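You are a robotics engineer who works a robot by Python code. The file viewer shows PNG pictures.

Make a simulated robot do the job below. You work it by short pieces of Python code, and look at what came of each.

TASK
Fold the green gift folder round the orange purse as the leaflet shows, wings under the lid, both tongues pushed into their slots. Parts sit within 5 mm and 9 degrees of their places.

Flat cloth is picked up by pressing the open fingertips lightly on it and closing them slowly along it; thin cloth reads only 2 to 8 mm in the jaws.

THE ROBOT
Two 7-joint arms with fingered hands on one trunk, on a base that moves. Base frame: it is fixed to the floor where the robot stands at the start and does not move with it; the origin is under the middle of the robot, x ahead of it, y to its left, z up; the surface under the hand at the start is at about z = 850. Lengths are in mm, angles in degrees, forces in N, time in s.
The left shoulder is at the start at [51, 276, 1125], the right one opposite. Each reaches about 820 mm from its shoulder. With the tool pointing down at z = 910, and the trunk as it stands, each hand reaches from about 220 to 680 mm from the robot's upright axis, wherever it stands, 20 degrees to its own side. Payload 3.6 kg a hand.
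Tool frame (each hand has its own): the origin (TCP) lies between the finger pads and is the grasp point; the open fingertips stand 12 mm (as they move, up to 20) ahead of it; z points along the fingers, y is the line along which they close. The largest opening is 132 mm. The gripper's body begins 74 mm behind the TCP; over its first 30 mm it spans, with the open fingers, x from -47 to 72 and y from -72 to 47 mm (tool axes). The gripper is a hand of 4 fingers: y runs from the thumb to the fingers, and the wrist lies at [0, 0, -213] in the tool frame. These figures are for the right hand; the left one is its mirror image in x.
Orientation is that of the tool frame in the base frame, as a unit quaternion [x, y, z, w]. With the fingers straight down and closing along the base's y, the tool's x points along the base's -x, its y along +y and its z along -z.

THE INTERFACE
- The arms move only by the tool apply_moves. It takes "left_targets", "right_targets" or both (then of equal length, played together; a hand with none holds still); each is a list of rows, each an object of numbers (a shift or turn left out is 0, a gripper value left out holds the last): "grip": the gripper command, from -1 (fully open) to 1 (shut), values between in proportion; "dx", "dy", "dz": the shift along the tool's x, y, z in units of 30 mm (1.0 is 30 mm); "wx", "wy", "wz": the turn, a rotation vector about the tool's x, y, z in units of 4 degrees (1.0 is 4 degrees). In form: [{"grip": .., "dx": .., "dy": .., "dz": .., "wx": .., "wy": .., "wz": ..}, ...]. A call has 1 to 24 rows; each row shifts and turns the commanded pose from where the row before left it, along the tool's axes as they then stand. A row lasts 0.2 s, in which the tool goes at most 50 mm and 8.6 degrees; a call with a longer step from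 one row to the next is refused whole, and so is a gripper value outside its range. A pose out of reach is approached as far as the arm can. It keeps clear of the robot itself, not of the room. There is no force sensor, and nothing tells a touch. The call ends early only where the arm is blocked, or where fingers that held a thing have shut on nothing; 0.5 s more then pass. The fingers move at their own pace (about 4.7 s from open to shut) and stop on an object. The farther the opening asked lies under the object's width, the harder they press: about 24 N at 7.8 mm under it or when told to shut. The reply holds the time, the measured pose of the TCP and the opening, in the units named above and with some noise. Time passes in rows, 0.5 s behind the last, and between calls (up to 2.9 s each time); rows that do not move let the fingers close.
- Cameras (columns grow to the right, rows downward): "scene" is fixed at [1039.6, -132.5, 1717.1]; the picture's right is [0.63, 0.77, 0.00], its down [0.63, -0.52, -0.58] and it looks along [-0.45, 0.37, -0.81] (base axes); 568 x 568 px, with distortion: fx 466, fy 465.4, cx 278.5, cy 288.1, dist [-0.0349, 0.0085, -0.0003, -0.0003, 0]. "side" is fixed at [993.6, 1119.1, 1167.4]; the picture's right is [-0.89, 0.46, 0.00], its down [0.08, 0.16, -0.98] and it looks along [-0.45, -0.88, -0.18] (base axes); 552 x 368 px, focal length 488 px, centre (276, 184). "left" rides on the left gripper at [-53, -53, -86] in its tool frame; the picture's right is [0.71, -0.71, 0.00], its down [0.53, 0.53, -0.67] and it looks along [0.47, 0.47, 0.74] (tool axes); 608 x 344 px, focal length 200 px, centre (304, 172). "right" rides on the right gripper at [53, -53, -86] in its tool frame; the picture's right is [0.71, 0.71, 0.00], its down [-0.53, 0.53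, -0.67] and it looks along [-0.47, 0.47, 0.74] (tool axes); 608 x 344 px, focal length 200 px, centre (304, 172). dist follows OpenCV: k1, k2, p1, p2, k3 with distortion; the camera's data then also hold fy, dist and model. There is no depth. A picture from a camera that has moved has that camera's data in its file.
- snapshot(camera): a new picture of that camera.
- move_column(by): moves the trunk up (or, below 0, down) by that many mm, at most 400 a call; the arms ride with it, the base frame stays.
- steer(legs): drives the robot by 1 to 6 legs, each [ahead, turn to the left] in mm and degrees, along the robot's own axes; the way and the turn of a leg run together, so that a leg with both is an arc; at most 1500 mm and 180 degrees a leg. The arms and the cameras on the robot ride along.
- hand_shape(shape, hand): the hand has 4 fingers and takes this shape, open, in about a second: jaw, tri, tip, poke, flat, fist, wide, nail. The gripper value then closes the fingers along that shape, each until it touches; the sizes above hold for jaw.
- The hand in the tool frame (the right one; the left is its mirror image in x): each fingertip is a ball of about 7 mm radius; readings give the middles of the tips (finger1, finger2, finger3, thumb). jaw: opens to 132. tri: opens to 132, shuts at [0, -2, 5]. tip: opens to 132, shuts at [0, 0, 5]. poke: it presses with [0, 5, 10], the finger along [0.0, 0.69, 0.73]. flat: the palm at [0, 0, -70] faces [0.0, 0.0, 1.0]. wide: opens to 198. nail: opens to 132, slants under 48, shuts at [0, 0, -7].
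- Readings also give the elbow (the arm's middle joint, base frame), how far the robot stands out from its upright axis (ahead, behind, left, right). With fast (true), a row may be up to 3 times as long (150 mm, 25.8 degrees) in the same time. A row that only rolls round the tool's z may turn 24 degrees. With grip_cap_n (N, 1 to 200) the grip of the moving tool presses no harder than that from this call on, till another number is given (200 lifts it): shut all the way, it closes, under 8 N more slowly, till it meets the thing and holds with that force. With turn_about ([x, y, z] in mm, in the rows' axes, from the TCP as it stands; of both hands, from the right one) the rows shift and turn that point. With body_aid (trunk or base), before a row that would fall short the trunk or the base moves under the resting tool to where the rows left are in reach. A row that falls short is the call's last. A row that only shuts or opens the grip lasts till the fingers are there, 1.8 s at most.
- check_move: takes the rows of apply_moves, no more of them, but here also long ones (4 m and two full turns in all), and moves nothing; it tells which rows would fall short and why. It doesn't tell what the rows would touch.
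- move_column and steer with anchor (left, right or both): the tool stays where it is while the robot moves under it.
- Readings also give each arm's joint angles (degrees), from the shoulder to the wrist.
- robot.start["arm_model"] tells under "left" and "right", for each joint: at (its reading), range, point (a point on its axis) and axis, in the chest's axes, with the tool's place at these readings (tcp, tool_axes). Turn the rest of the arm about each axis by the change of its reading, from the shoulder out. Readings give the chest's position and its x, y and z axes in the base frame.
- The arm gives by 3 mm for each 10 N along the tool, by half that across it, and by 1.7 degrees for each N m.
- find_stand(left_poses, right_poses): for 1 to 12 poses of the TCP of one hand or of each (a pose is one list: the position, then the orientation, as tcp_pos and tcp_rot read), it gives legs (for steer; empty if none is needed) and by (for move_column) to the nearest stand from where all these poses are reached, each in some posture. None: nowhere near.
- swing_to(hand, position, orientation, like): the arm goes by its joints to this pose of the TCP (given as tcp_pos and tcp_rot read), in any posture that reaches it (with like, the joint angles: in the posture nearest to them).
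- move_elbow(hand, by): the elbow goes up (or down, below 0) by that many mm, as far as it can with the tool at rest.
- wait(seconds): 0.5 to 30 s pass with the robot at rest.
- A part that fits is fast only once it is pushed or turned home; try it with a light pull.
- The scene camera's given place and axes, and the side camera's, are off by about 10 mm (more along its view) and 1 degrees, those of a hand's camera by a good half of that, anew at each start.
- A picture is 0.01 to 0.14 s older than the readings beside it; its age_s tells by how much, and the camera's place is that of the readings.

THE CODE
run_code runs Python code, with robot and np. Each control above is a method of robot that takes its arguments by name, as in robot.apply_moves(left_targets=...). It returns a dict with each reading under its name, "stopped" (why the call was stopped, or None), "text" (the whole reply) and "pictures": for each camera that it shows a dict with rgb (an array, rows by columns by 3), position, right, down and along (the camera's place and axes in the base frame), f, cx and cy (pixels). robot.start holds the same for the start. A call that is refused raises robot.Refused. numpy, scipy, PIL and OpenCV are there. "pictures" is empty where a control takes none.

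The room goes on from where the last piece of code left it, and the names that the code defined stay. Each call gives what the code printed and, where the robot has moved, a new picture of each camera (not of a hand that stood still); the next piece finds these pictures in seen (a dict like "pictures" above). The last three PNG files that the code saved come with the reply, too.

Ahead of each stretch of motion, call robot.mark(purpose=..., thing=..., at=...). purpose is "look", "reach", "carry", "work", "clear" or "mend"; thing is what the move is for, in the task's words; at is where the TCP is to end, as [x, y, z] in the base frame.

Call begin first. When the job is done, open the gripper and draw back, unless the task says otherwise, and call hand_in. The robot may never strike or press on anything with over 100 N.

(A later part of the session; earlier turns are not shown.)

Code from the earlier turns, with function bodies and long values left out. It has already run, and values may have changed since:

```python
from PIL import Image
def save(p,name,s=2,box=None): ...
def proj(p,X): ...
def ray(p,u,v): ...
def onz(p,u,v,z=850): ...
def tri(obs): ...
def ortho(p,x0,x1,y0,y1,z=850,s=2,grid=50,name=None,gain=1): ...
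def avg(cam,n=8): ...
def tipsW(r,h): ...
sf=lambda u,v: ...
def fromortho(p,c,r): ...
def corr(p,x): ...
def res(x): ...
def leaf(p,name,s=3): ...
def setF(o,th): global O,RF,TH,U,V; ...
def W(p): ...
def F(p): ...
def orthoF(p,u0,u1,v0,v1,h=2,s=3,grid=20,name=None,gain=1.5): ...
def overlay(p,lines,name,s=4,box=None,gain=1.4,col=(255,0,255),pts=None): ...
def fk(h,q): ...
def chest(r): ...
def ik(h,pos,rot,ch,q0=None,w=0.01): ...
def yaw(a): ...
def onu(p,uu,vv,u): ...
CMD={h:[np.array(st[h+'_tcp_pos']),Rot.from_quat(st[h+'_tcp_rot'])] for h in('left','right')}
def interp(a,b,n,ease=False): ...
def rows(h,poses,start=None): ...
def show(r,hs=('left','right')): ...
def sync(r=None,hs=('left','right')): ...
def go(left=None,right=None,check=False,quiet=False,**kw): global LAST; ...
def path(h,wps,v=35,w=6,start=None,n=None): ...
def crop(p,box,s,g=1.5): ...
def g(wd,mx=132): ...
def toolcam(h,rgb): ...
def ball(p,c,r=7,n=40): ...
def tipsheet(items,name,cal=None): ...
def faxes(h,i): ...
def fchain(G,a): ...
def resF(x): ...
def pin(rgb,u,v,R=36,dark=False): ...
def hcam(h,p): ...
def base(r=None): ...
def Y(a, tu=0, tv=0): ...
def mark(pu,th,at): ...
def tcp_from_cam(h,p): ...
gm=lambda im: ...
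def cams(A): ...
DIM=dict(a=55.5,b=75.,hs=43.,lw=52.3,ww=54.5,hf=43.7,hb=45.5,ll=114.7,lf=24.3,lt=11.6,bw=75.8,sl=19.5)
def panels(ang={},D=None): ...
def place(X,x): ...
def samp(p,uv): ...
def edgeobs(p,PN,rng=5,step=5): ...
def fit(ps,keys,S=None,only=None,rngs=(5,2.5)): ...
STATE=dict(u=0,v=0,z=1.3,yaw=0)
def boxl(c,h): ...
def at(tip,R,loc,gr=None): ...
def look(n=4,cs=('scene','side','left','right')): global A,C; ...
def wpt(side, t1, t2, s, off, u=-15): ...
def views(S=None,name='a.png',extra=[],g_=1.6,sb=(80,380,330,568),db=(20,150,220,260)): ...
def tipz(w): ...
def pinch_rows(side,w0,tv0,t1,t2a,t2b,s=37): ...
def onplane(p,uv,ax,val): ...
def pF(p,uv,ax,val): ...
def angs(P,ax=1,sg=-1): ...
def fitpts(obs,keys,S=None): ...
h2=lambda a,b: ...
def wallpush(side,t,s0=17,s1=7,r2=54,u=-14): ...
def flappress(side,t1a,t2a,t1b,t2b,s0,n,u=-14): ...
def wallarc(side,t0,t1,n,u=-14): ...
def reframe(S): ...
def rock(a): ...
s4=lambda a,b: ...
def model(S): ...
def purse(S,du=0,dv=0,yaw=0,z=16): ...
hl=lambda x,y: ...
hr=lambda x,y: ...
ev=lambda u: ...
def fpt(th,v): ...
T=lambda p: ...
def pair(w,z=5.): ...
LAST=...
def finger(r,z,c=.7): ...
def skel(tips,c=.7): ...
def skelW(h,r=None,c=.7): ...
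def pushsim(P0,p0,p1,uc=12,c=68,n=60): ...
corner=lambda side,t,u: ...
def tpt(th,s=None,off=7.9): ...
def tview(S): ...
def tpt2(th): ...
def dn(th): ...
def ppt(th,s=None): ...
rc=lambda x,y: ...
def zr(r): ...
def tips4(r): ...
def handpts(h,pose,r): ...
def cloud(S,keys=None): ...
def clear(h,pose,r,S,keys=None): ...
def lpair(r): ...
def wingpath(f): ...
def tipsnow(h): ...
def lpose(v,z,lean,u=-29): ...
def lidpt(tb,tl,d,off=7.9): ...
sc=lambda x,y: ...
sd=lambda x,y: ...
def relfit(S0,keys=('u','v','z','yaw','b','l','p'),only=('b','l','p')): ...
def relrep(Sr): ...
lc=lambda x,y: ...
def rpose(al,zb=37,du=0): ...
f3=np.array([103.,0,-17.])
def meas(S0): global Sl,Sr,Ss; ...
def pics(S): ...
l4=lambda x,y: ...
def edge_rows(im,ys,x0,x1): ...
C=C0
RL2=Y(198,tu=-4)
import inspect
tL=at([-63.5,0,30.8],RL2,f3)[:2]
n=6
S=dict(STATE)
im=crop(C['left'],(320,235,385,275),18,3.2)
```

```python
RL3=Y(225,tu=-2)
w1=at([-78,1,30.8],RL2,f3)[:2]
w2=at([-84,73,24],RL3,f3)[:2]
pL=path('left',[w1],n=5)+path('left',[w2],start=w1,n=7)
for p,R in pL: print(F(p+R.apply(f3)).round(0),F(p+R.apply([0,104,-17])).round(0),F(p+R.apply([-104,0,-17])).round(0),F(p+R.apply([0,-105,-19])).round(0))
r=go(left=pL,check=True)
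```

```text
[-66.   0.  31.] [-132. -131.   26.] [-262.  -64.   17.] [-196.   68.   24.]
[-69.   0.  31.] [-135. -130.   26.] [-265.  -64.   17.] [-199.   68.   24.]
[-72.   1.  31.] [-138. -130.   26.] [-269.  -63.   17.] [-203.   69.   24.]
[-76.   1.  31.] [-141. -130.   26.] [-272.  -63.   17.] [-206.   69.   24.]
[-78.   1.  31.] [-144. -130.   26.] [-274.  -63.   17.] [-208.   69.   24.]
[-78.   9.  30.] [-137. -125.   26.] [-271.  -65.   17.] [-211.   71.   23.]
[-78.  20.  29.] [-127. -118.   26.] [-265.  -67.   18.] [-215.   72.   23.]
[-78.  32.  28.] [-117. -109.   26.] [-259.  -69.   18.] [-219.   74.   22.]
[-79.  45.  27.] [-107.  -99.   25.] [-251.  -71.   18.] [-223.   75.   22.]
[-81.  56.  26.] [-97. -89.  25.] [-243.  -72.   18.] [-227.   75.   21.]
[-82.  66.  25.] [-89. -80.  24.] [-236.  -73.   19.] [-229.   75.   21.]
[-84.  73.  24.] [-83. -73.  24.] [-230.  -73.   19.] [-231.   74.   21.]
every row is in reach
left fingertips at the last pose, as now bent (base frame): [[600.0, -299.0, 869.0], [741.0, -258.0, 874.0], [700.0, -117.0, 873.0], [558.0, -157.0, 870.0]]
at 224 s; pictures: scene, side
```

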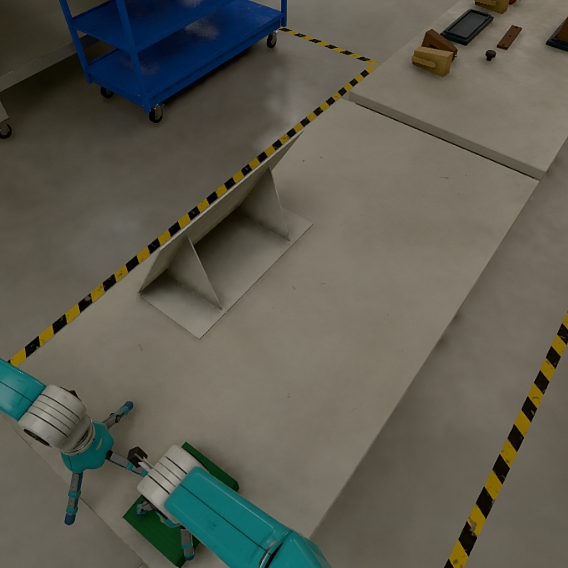

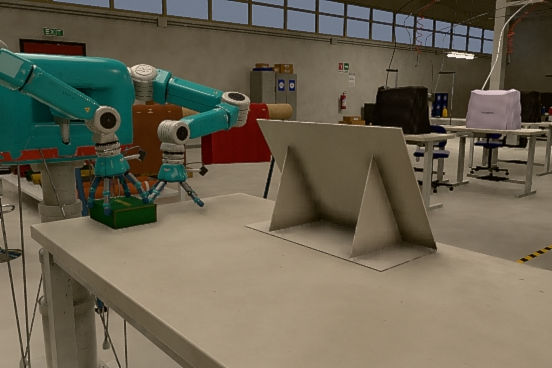

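```python
w1=at([-70.5,0,30.8],RL2,f3)[:2]
mark('clear','flap of the green gift folder',w1[0])
r=go(left=path('left',[w1],n=5),right=path('right',[rpose(-1.2,37,2.5)],n=5))
print(F(tipsW(LAST,'left'))[2]);print(F(tipsW(LAST,'right')))
look(10);S=dict(STATE);S.update(p=90,u=3);pics(S)
Image.fromarray(crop(C['left'],(320,235,385,275),18,3.2)).save('c.png')
```

```text
t 225.5 stopped None
left F [-166.74  -31.49    5.  ] err [ 0.29  0.34 -2.01] [-0.06  0.22  0.08] w 195.6 q [55.2, 57.6, -74.6, 123.2, -112.6, 76.4, 97.5] 
   tips [[-103.4, 0.0, -17.4], [-0.4, 104.4, -17.5], [104.3, -0.4, -18.2], [1.0, -105.4, -19.5]]
right F [14.92  0.15 50.9 ] err [0.52 0.15 2.11] [-0.08  0.16 -0.16] w 131.2 q [98.5, 19.3, -103.1, 94.3, 96.9, -51.9, 133.8] 
   tips [[73.5, 0.2, 5.0], [-0.9, 71.4, 5.6], [-71.4, -0.2, 4.8], [0.6, -73.5, 5.4]]
[-69.13   1.28  29.67]
[[-36.97  52.41  52.87]
 [ 64.95  49.84  38.37]
 [ 64.01 -50.64  39.41]
 [-37.87 -51.25  52.71]]
at 226 s; pictures: scene, left, side, b.png, a.png, c.png
```

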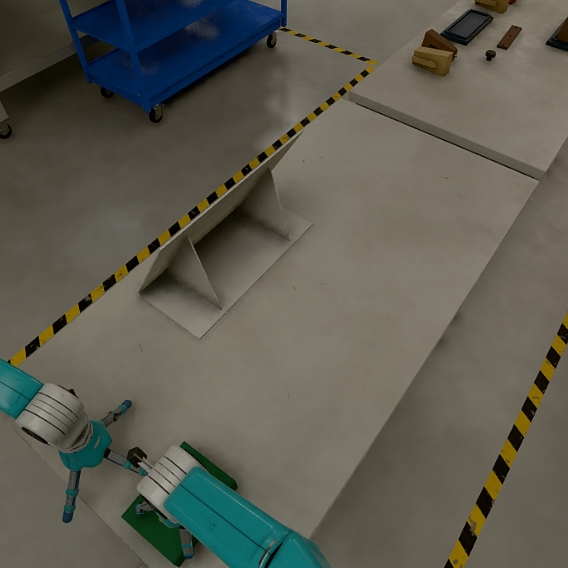

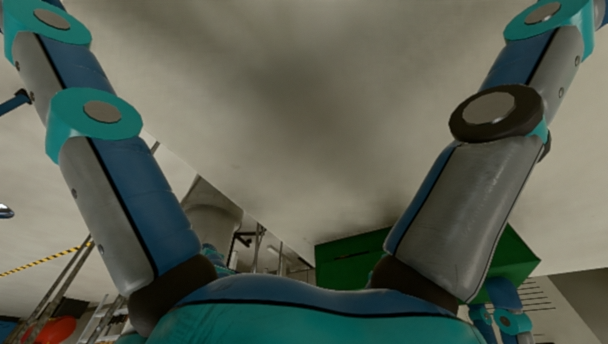

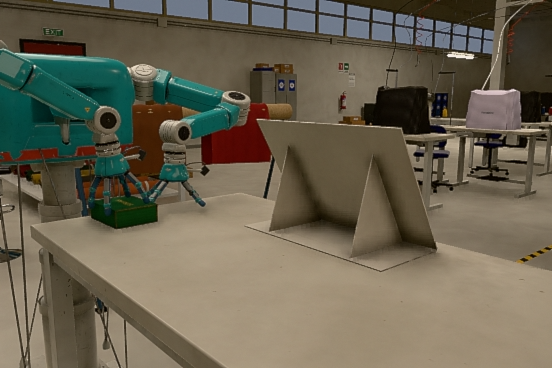

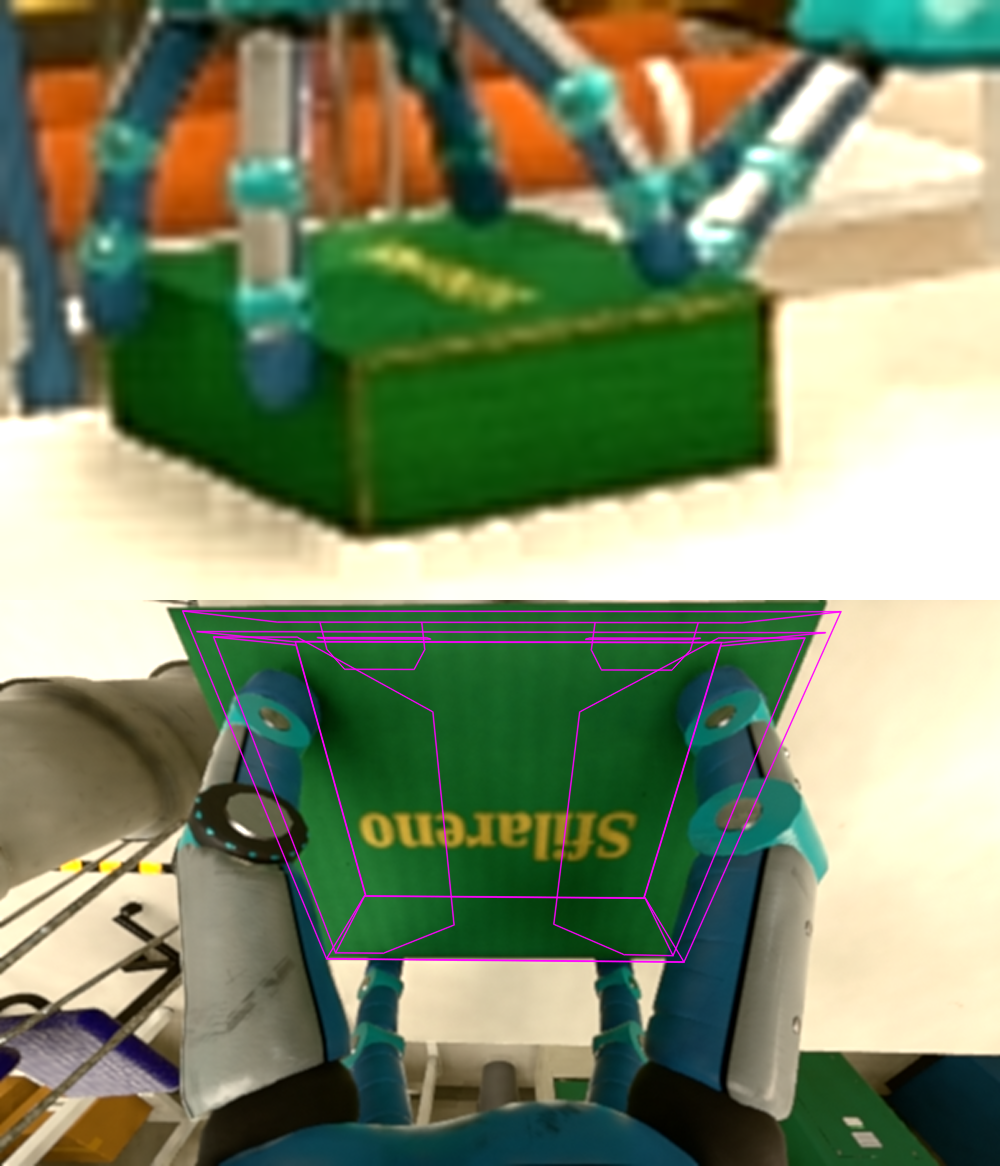

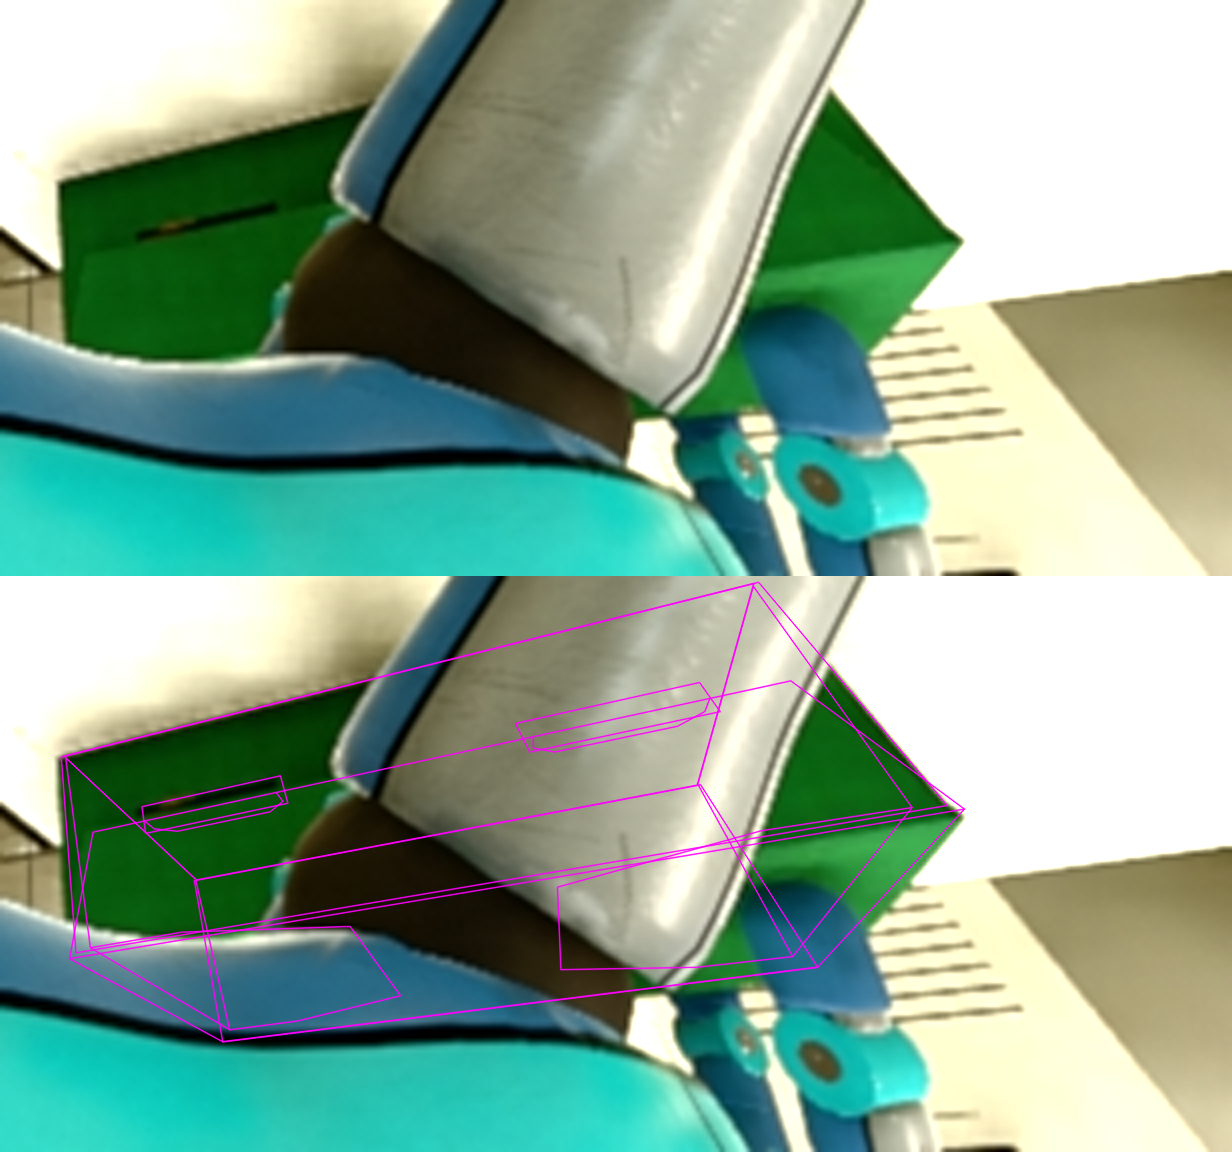

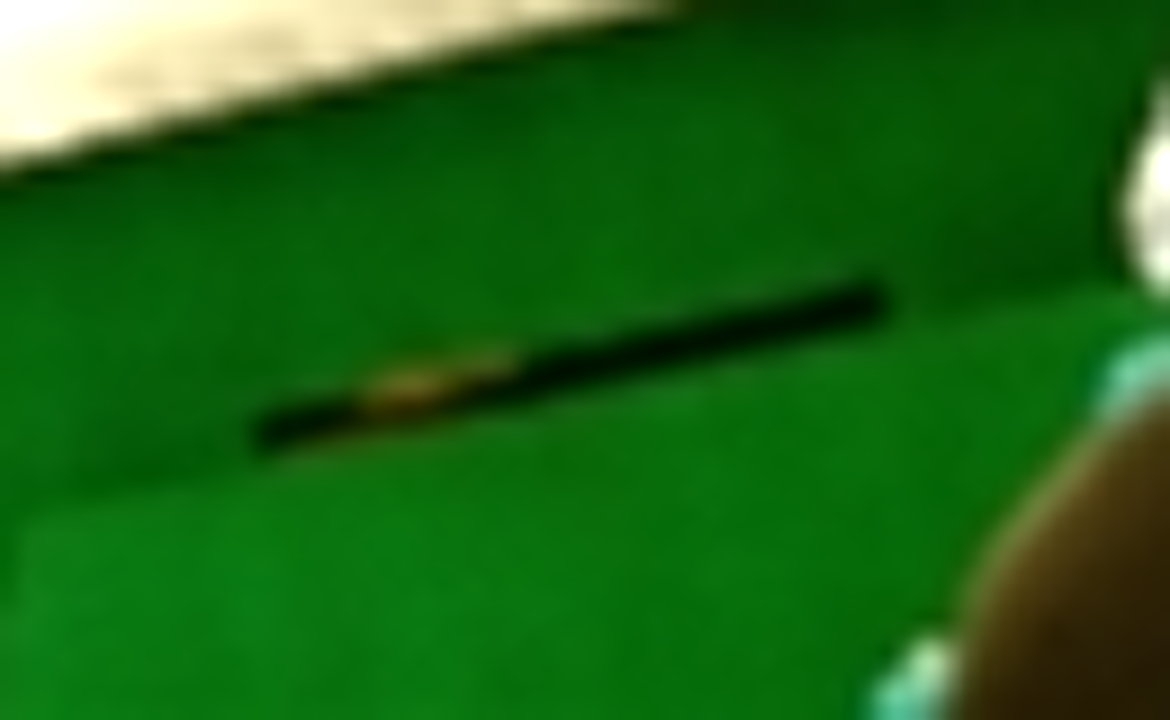

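```python
print(F(np.array(C['right']['position'])),F(np.array(C['left']['position'])))
a=crop(C['right'],(90,0,190,25),12,2.0);b=crop(C['right'],(420,0,520,25),12,2.0);c=crop(C['right'],(255,0,355,25),12,2.0)
Image.fromarray(np.vstack([a,b,c])).save('a.png')
a=crop(C['left'],(305,235,355,295),12,3.0);b=crop(C['left'],(495,215,545,275),12,3.0)
Image.fromarray(np.hstack([a,b])).save('b.png')
Image.fromarray(crop(C['side'],(135,190,175,230),25,2.0)).save('c.png')
```

```text
[-46.13  -0.14 143.87] [-234.7     2.57   90.57]
at 226 s; pictures: a.png, b.png, c.png
```

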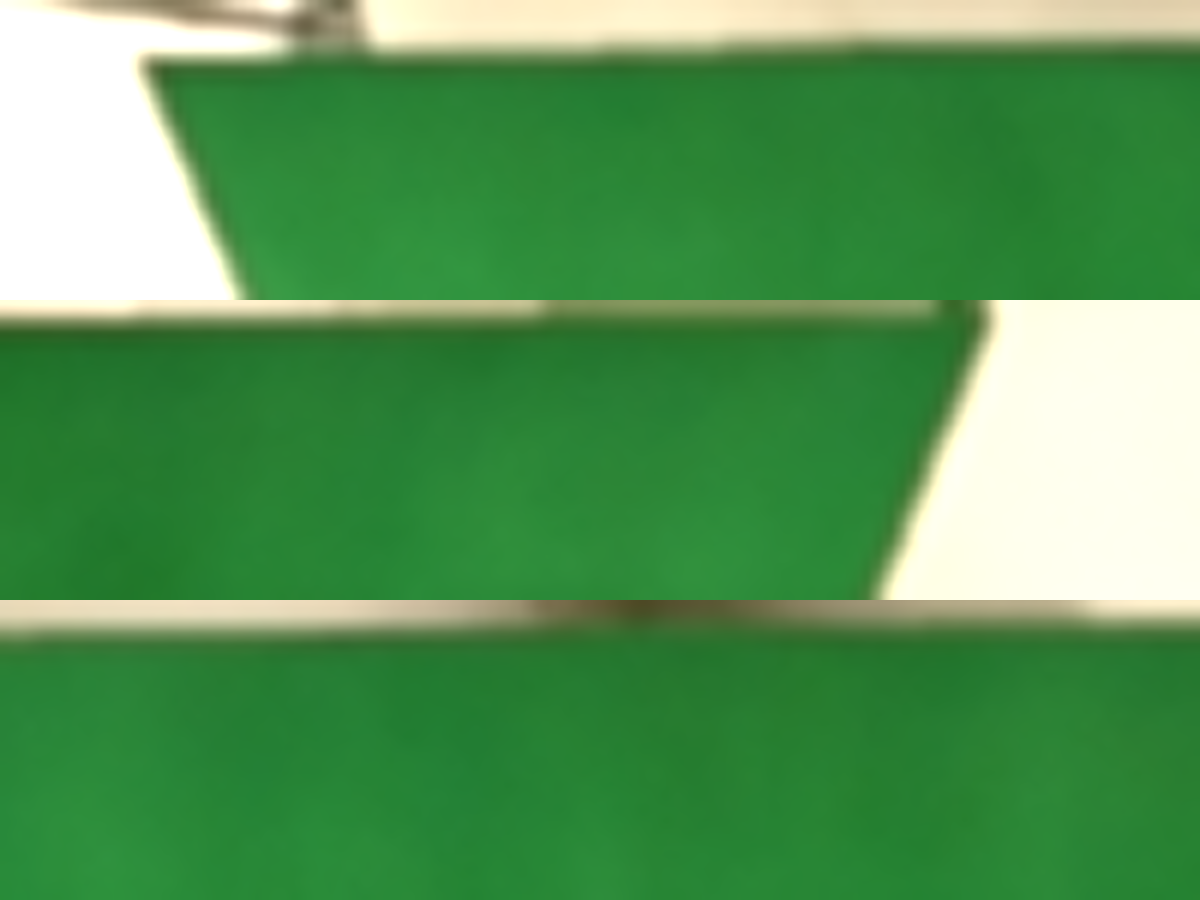

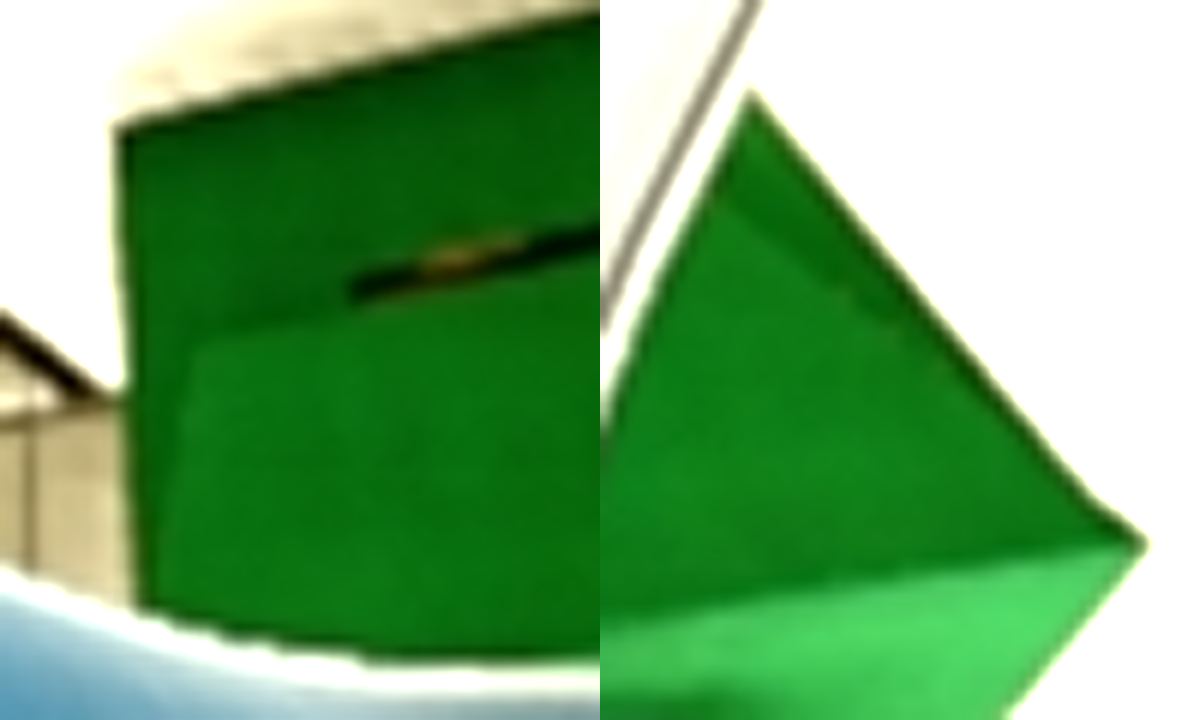

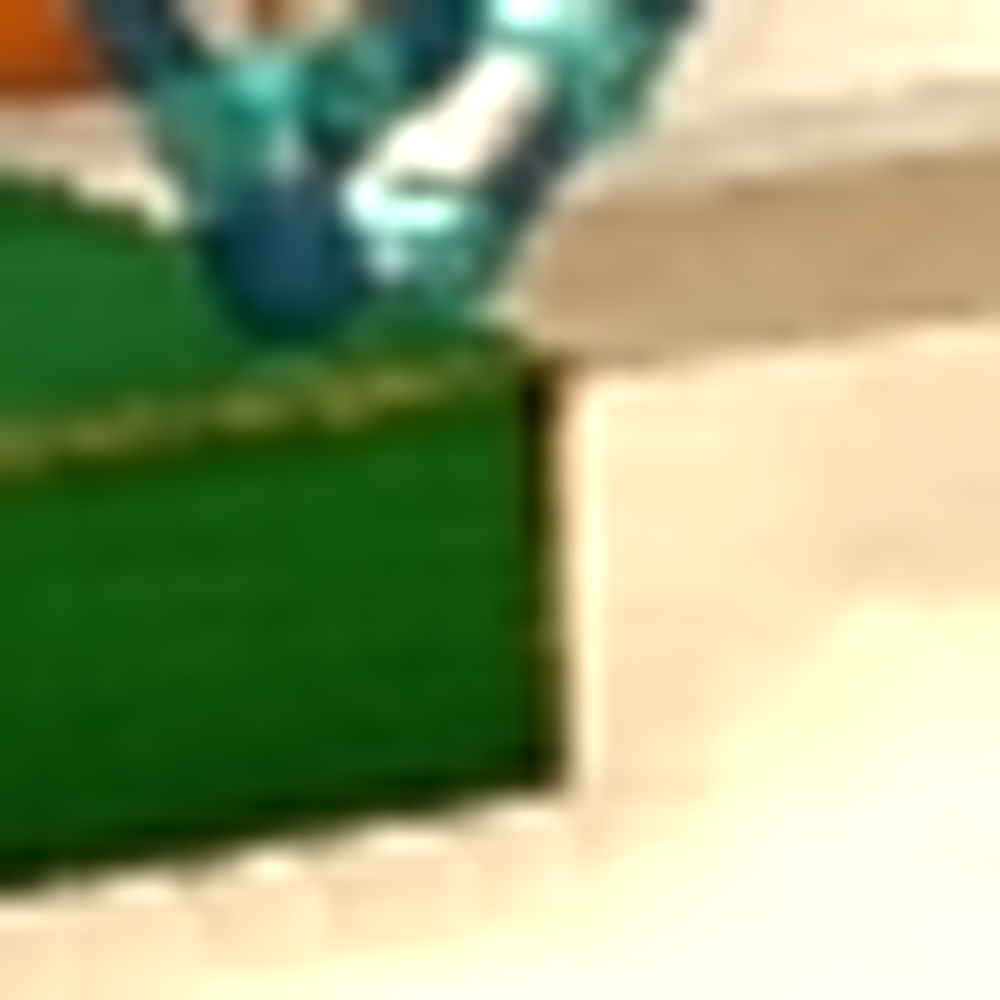

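```python
STATE.update(u=2.5,p=90)
p0,R0=CMD['right']
tR=(p0+RF.apply([3,0,8]),R0)
mark('clear','lid of the green gift folder',tR[0])
r=go(right=path('right',[tR],n=6))
print(F(tipsW(LAST,'right')))
look(10);pics(STATE)
Image.fromarray(crop(C['left'],(305,235,385,295),14,3.2)).save('c.png')
```

```text
t 227.1 stopped None
right F [18.8   0.27 58.9 ] err [1.41 0.27 2.11] [-0.08  0.16 -0.16] w 131.4 q [99.1, 20.4, -102.6, 95.3, 97.3, -52.4, 133.7] 
   tips [[72.8, 0.1, 6.1], [-0.1, 73.1, 5.5], [-72.9, -0.3, 5.3], [0.6, -73.5, 5.4]]
[[-32.81  51.96  59.73]
 [ 69.49  51.73  46.38]
 [ 68.81 -51.65  46.79]
 [-33.98 -51.13  60.71]]
at 227 s; pictures: scene, right, side, b.png, a.png, c.png
```

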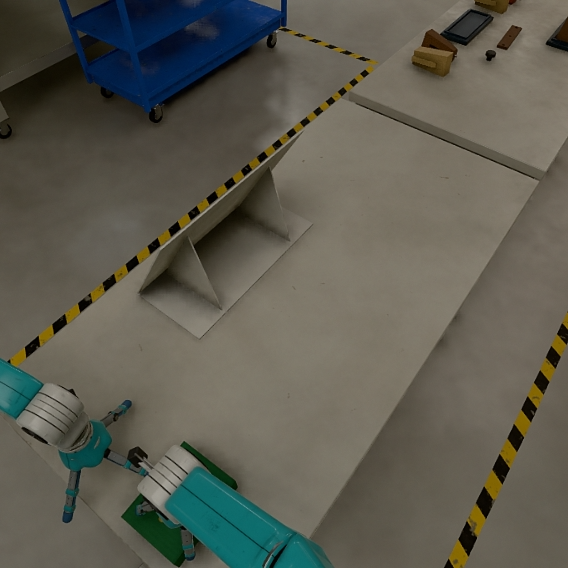

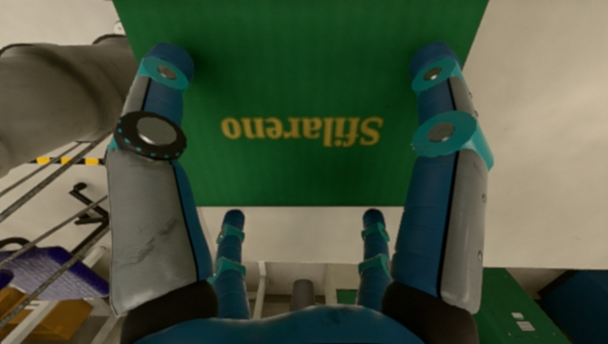

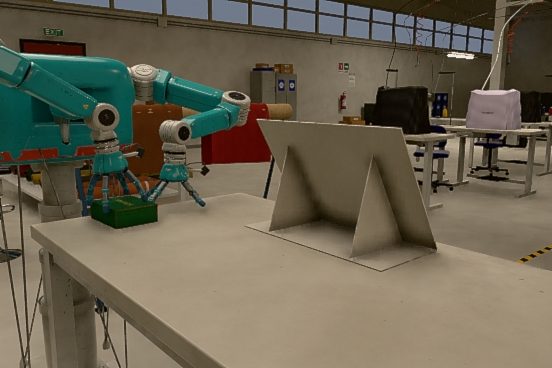

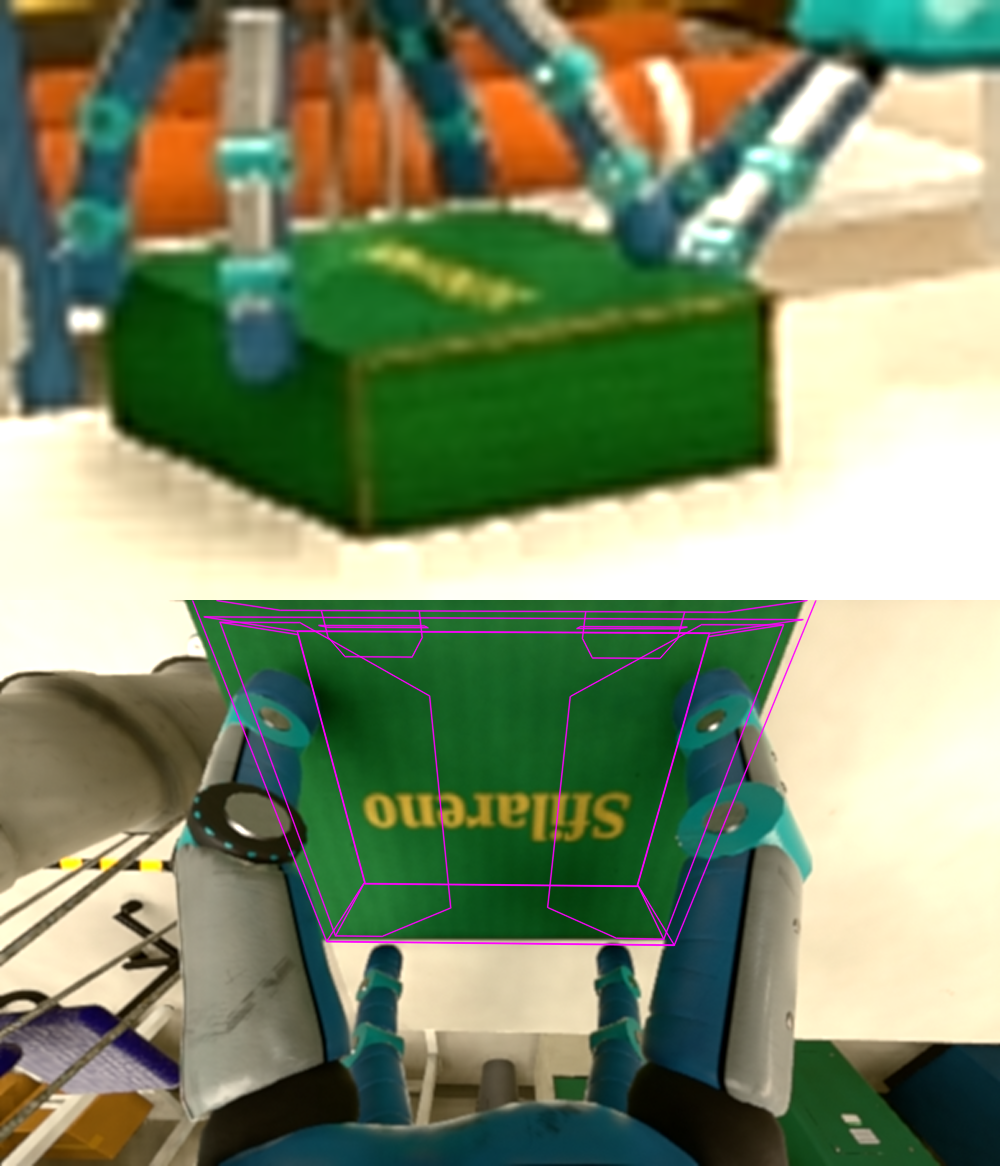

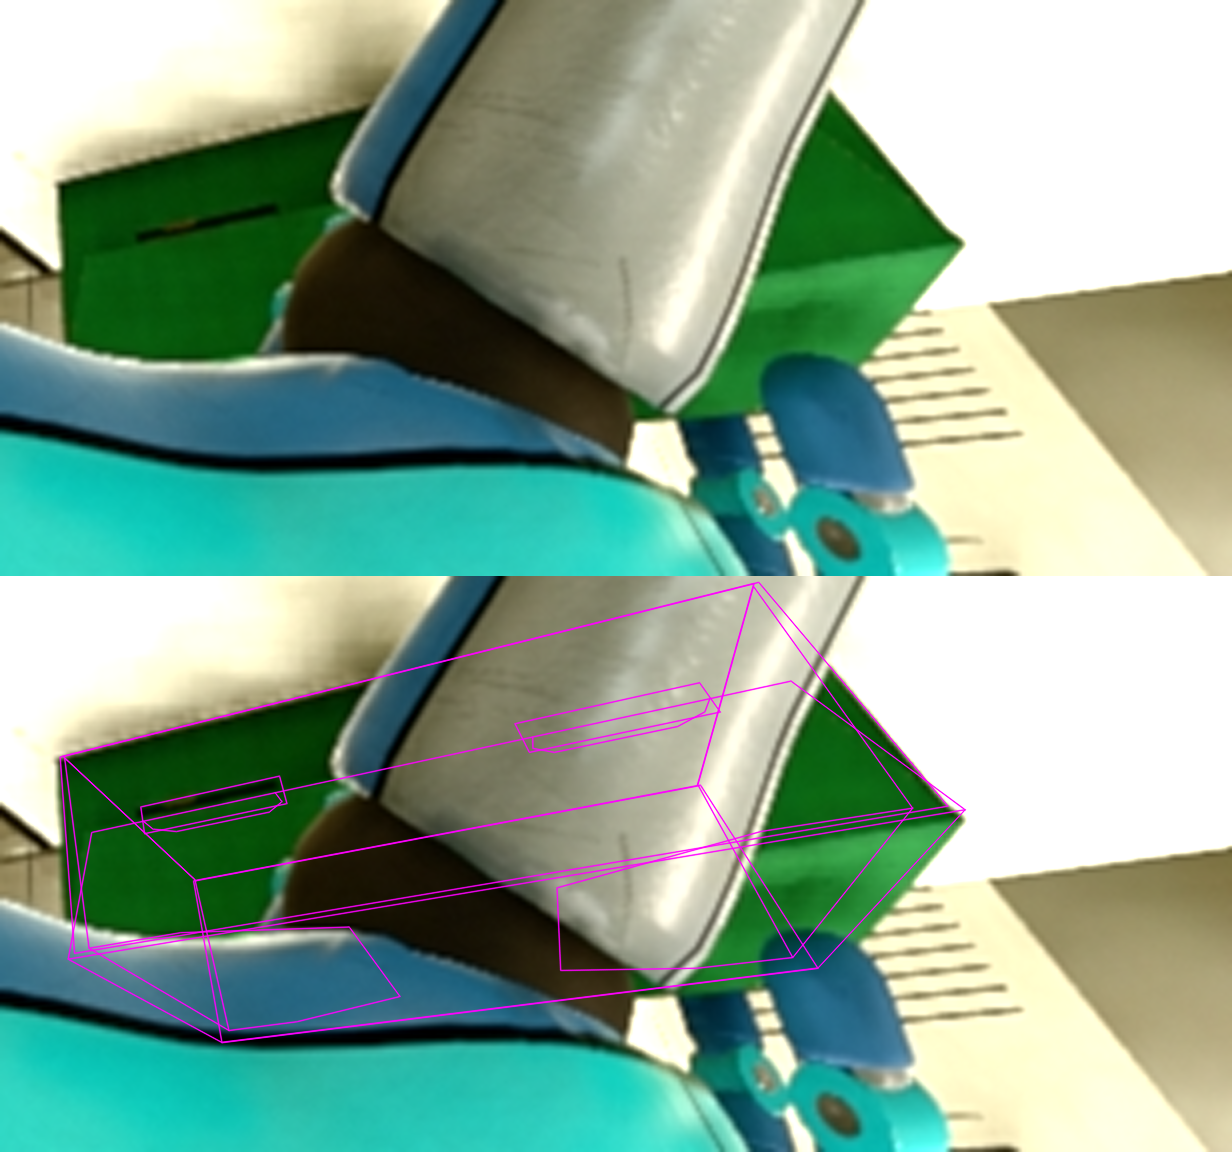

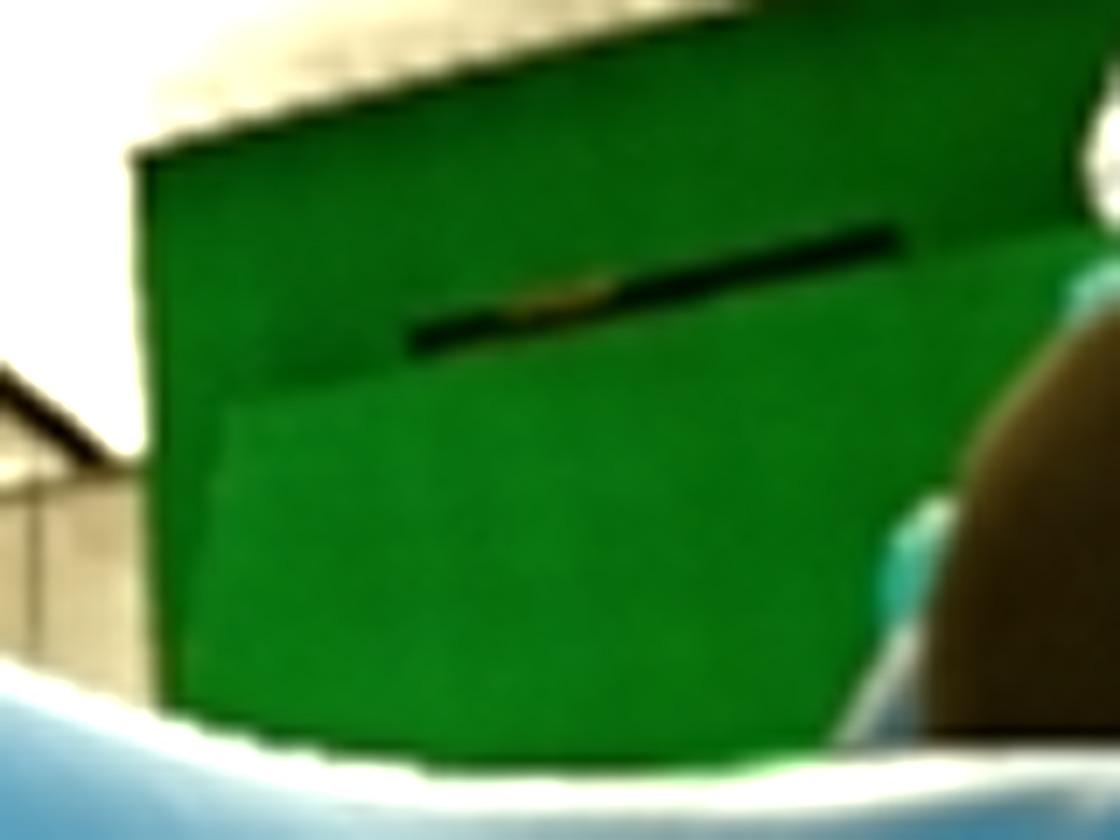

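```python
w1=at([-84,8,31],Y(201,tu=-4),f3)[:2]
w2=at([-98,73,30],Y(225,tu=-5),f3)[:2]
p0,R0=CMD['right']
tR=(p0+RF.apply([0,0,95]),R0)
pL=path('left',[w1,w2],n=8);pR=path('right',[tR],n=8)
r=go(left=pL,right=pR,check=True)
if r['text'].count('every row')>=1 and 'short' not in r['text']:
    mark('clear','green gift folder',w2[0])
    r=go(left=pL,right=pR)
    look(10)
    L=list(model(STATE).values())
    Image.fromarray(np.vstack([crop(C['left'],(200,225,410,310),6,3.0),overlay(C['left'],L,None,6,(200,225,410,310),3.0)])).save('a.png')
    Image.fromarray(np.vstack([crop(C['right'],(180,0,430,140),5,2.0),overlay(C['right'],L,None,5,(180,0,430,140),2.0)])).save('b.png')
    Image.fromarray(np.vstack([crop(C['side'],(80,175,180,235),10,2.2),crop(C['scene'],(105,430,255,568),1000/150,2.0)[:,:1000]])).save('c.png')
```

```text
every row is in reach
left fingertips at the last pose, as now bent (base frame): [[586.0, -303.0, 868.0], [727.0, -262.0, 880.0], [686.0, -121.0, 880.0], [545.0, -161.0, 869.0]]
right fingertips at the last pose, as now bent (base frame): [[752.0, -124.0, 1005.0], [850.0, -96.0, 991.0], [879.0, -195.0, 992.0], [781.0, -224.0, 1005.0]]
t 229.1 stopped None
left F [-167.46   -0.15    5.6 ] err [ 1.61 -0.32 -1.12] [0.11 0.41 0.  ] w 195.6 q [54.3, 56.2, -70.7, 116.8, -110.4, 76.7, 118.2] 
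   tips [[-103.4, 0.0, -17.4], [-0.4, 104.4, -17.5], [104.3, -0.4, -18.2], [1.0, -105.4, -19.5]]
right F [ 18.42   1.11 152.3 ] err [1.02 1.11 0.51] [-0.13  0.06 -0.04] w 131.4 q [106.0, 26.5, -94.6, 98.7, 105.6, -60.9, 131.2] 
   tips [[72.8, 0.1, 6.1], [-0.1, 73.1, 5.5], [-72.9, -0.3, 5.3], [0.6, -73.5, 5.4]]
at 229 s; pictures: scene, right, left, side, a.png, b.png, c.png
```

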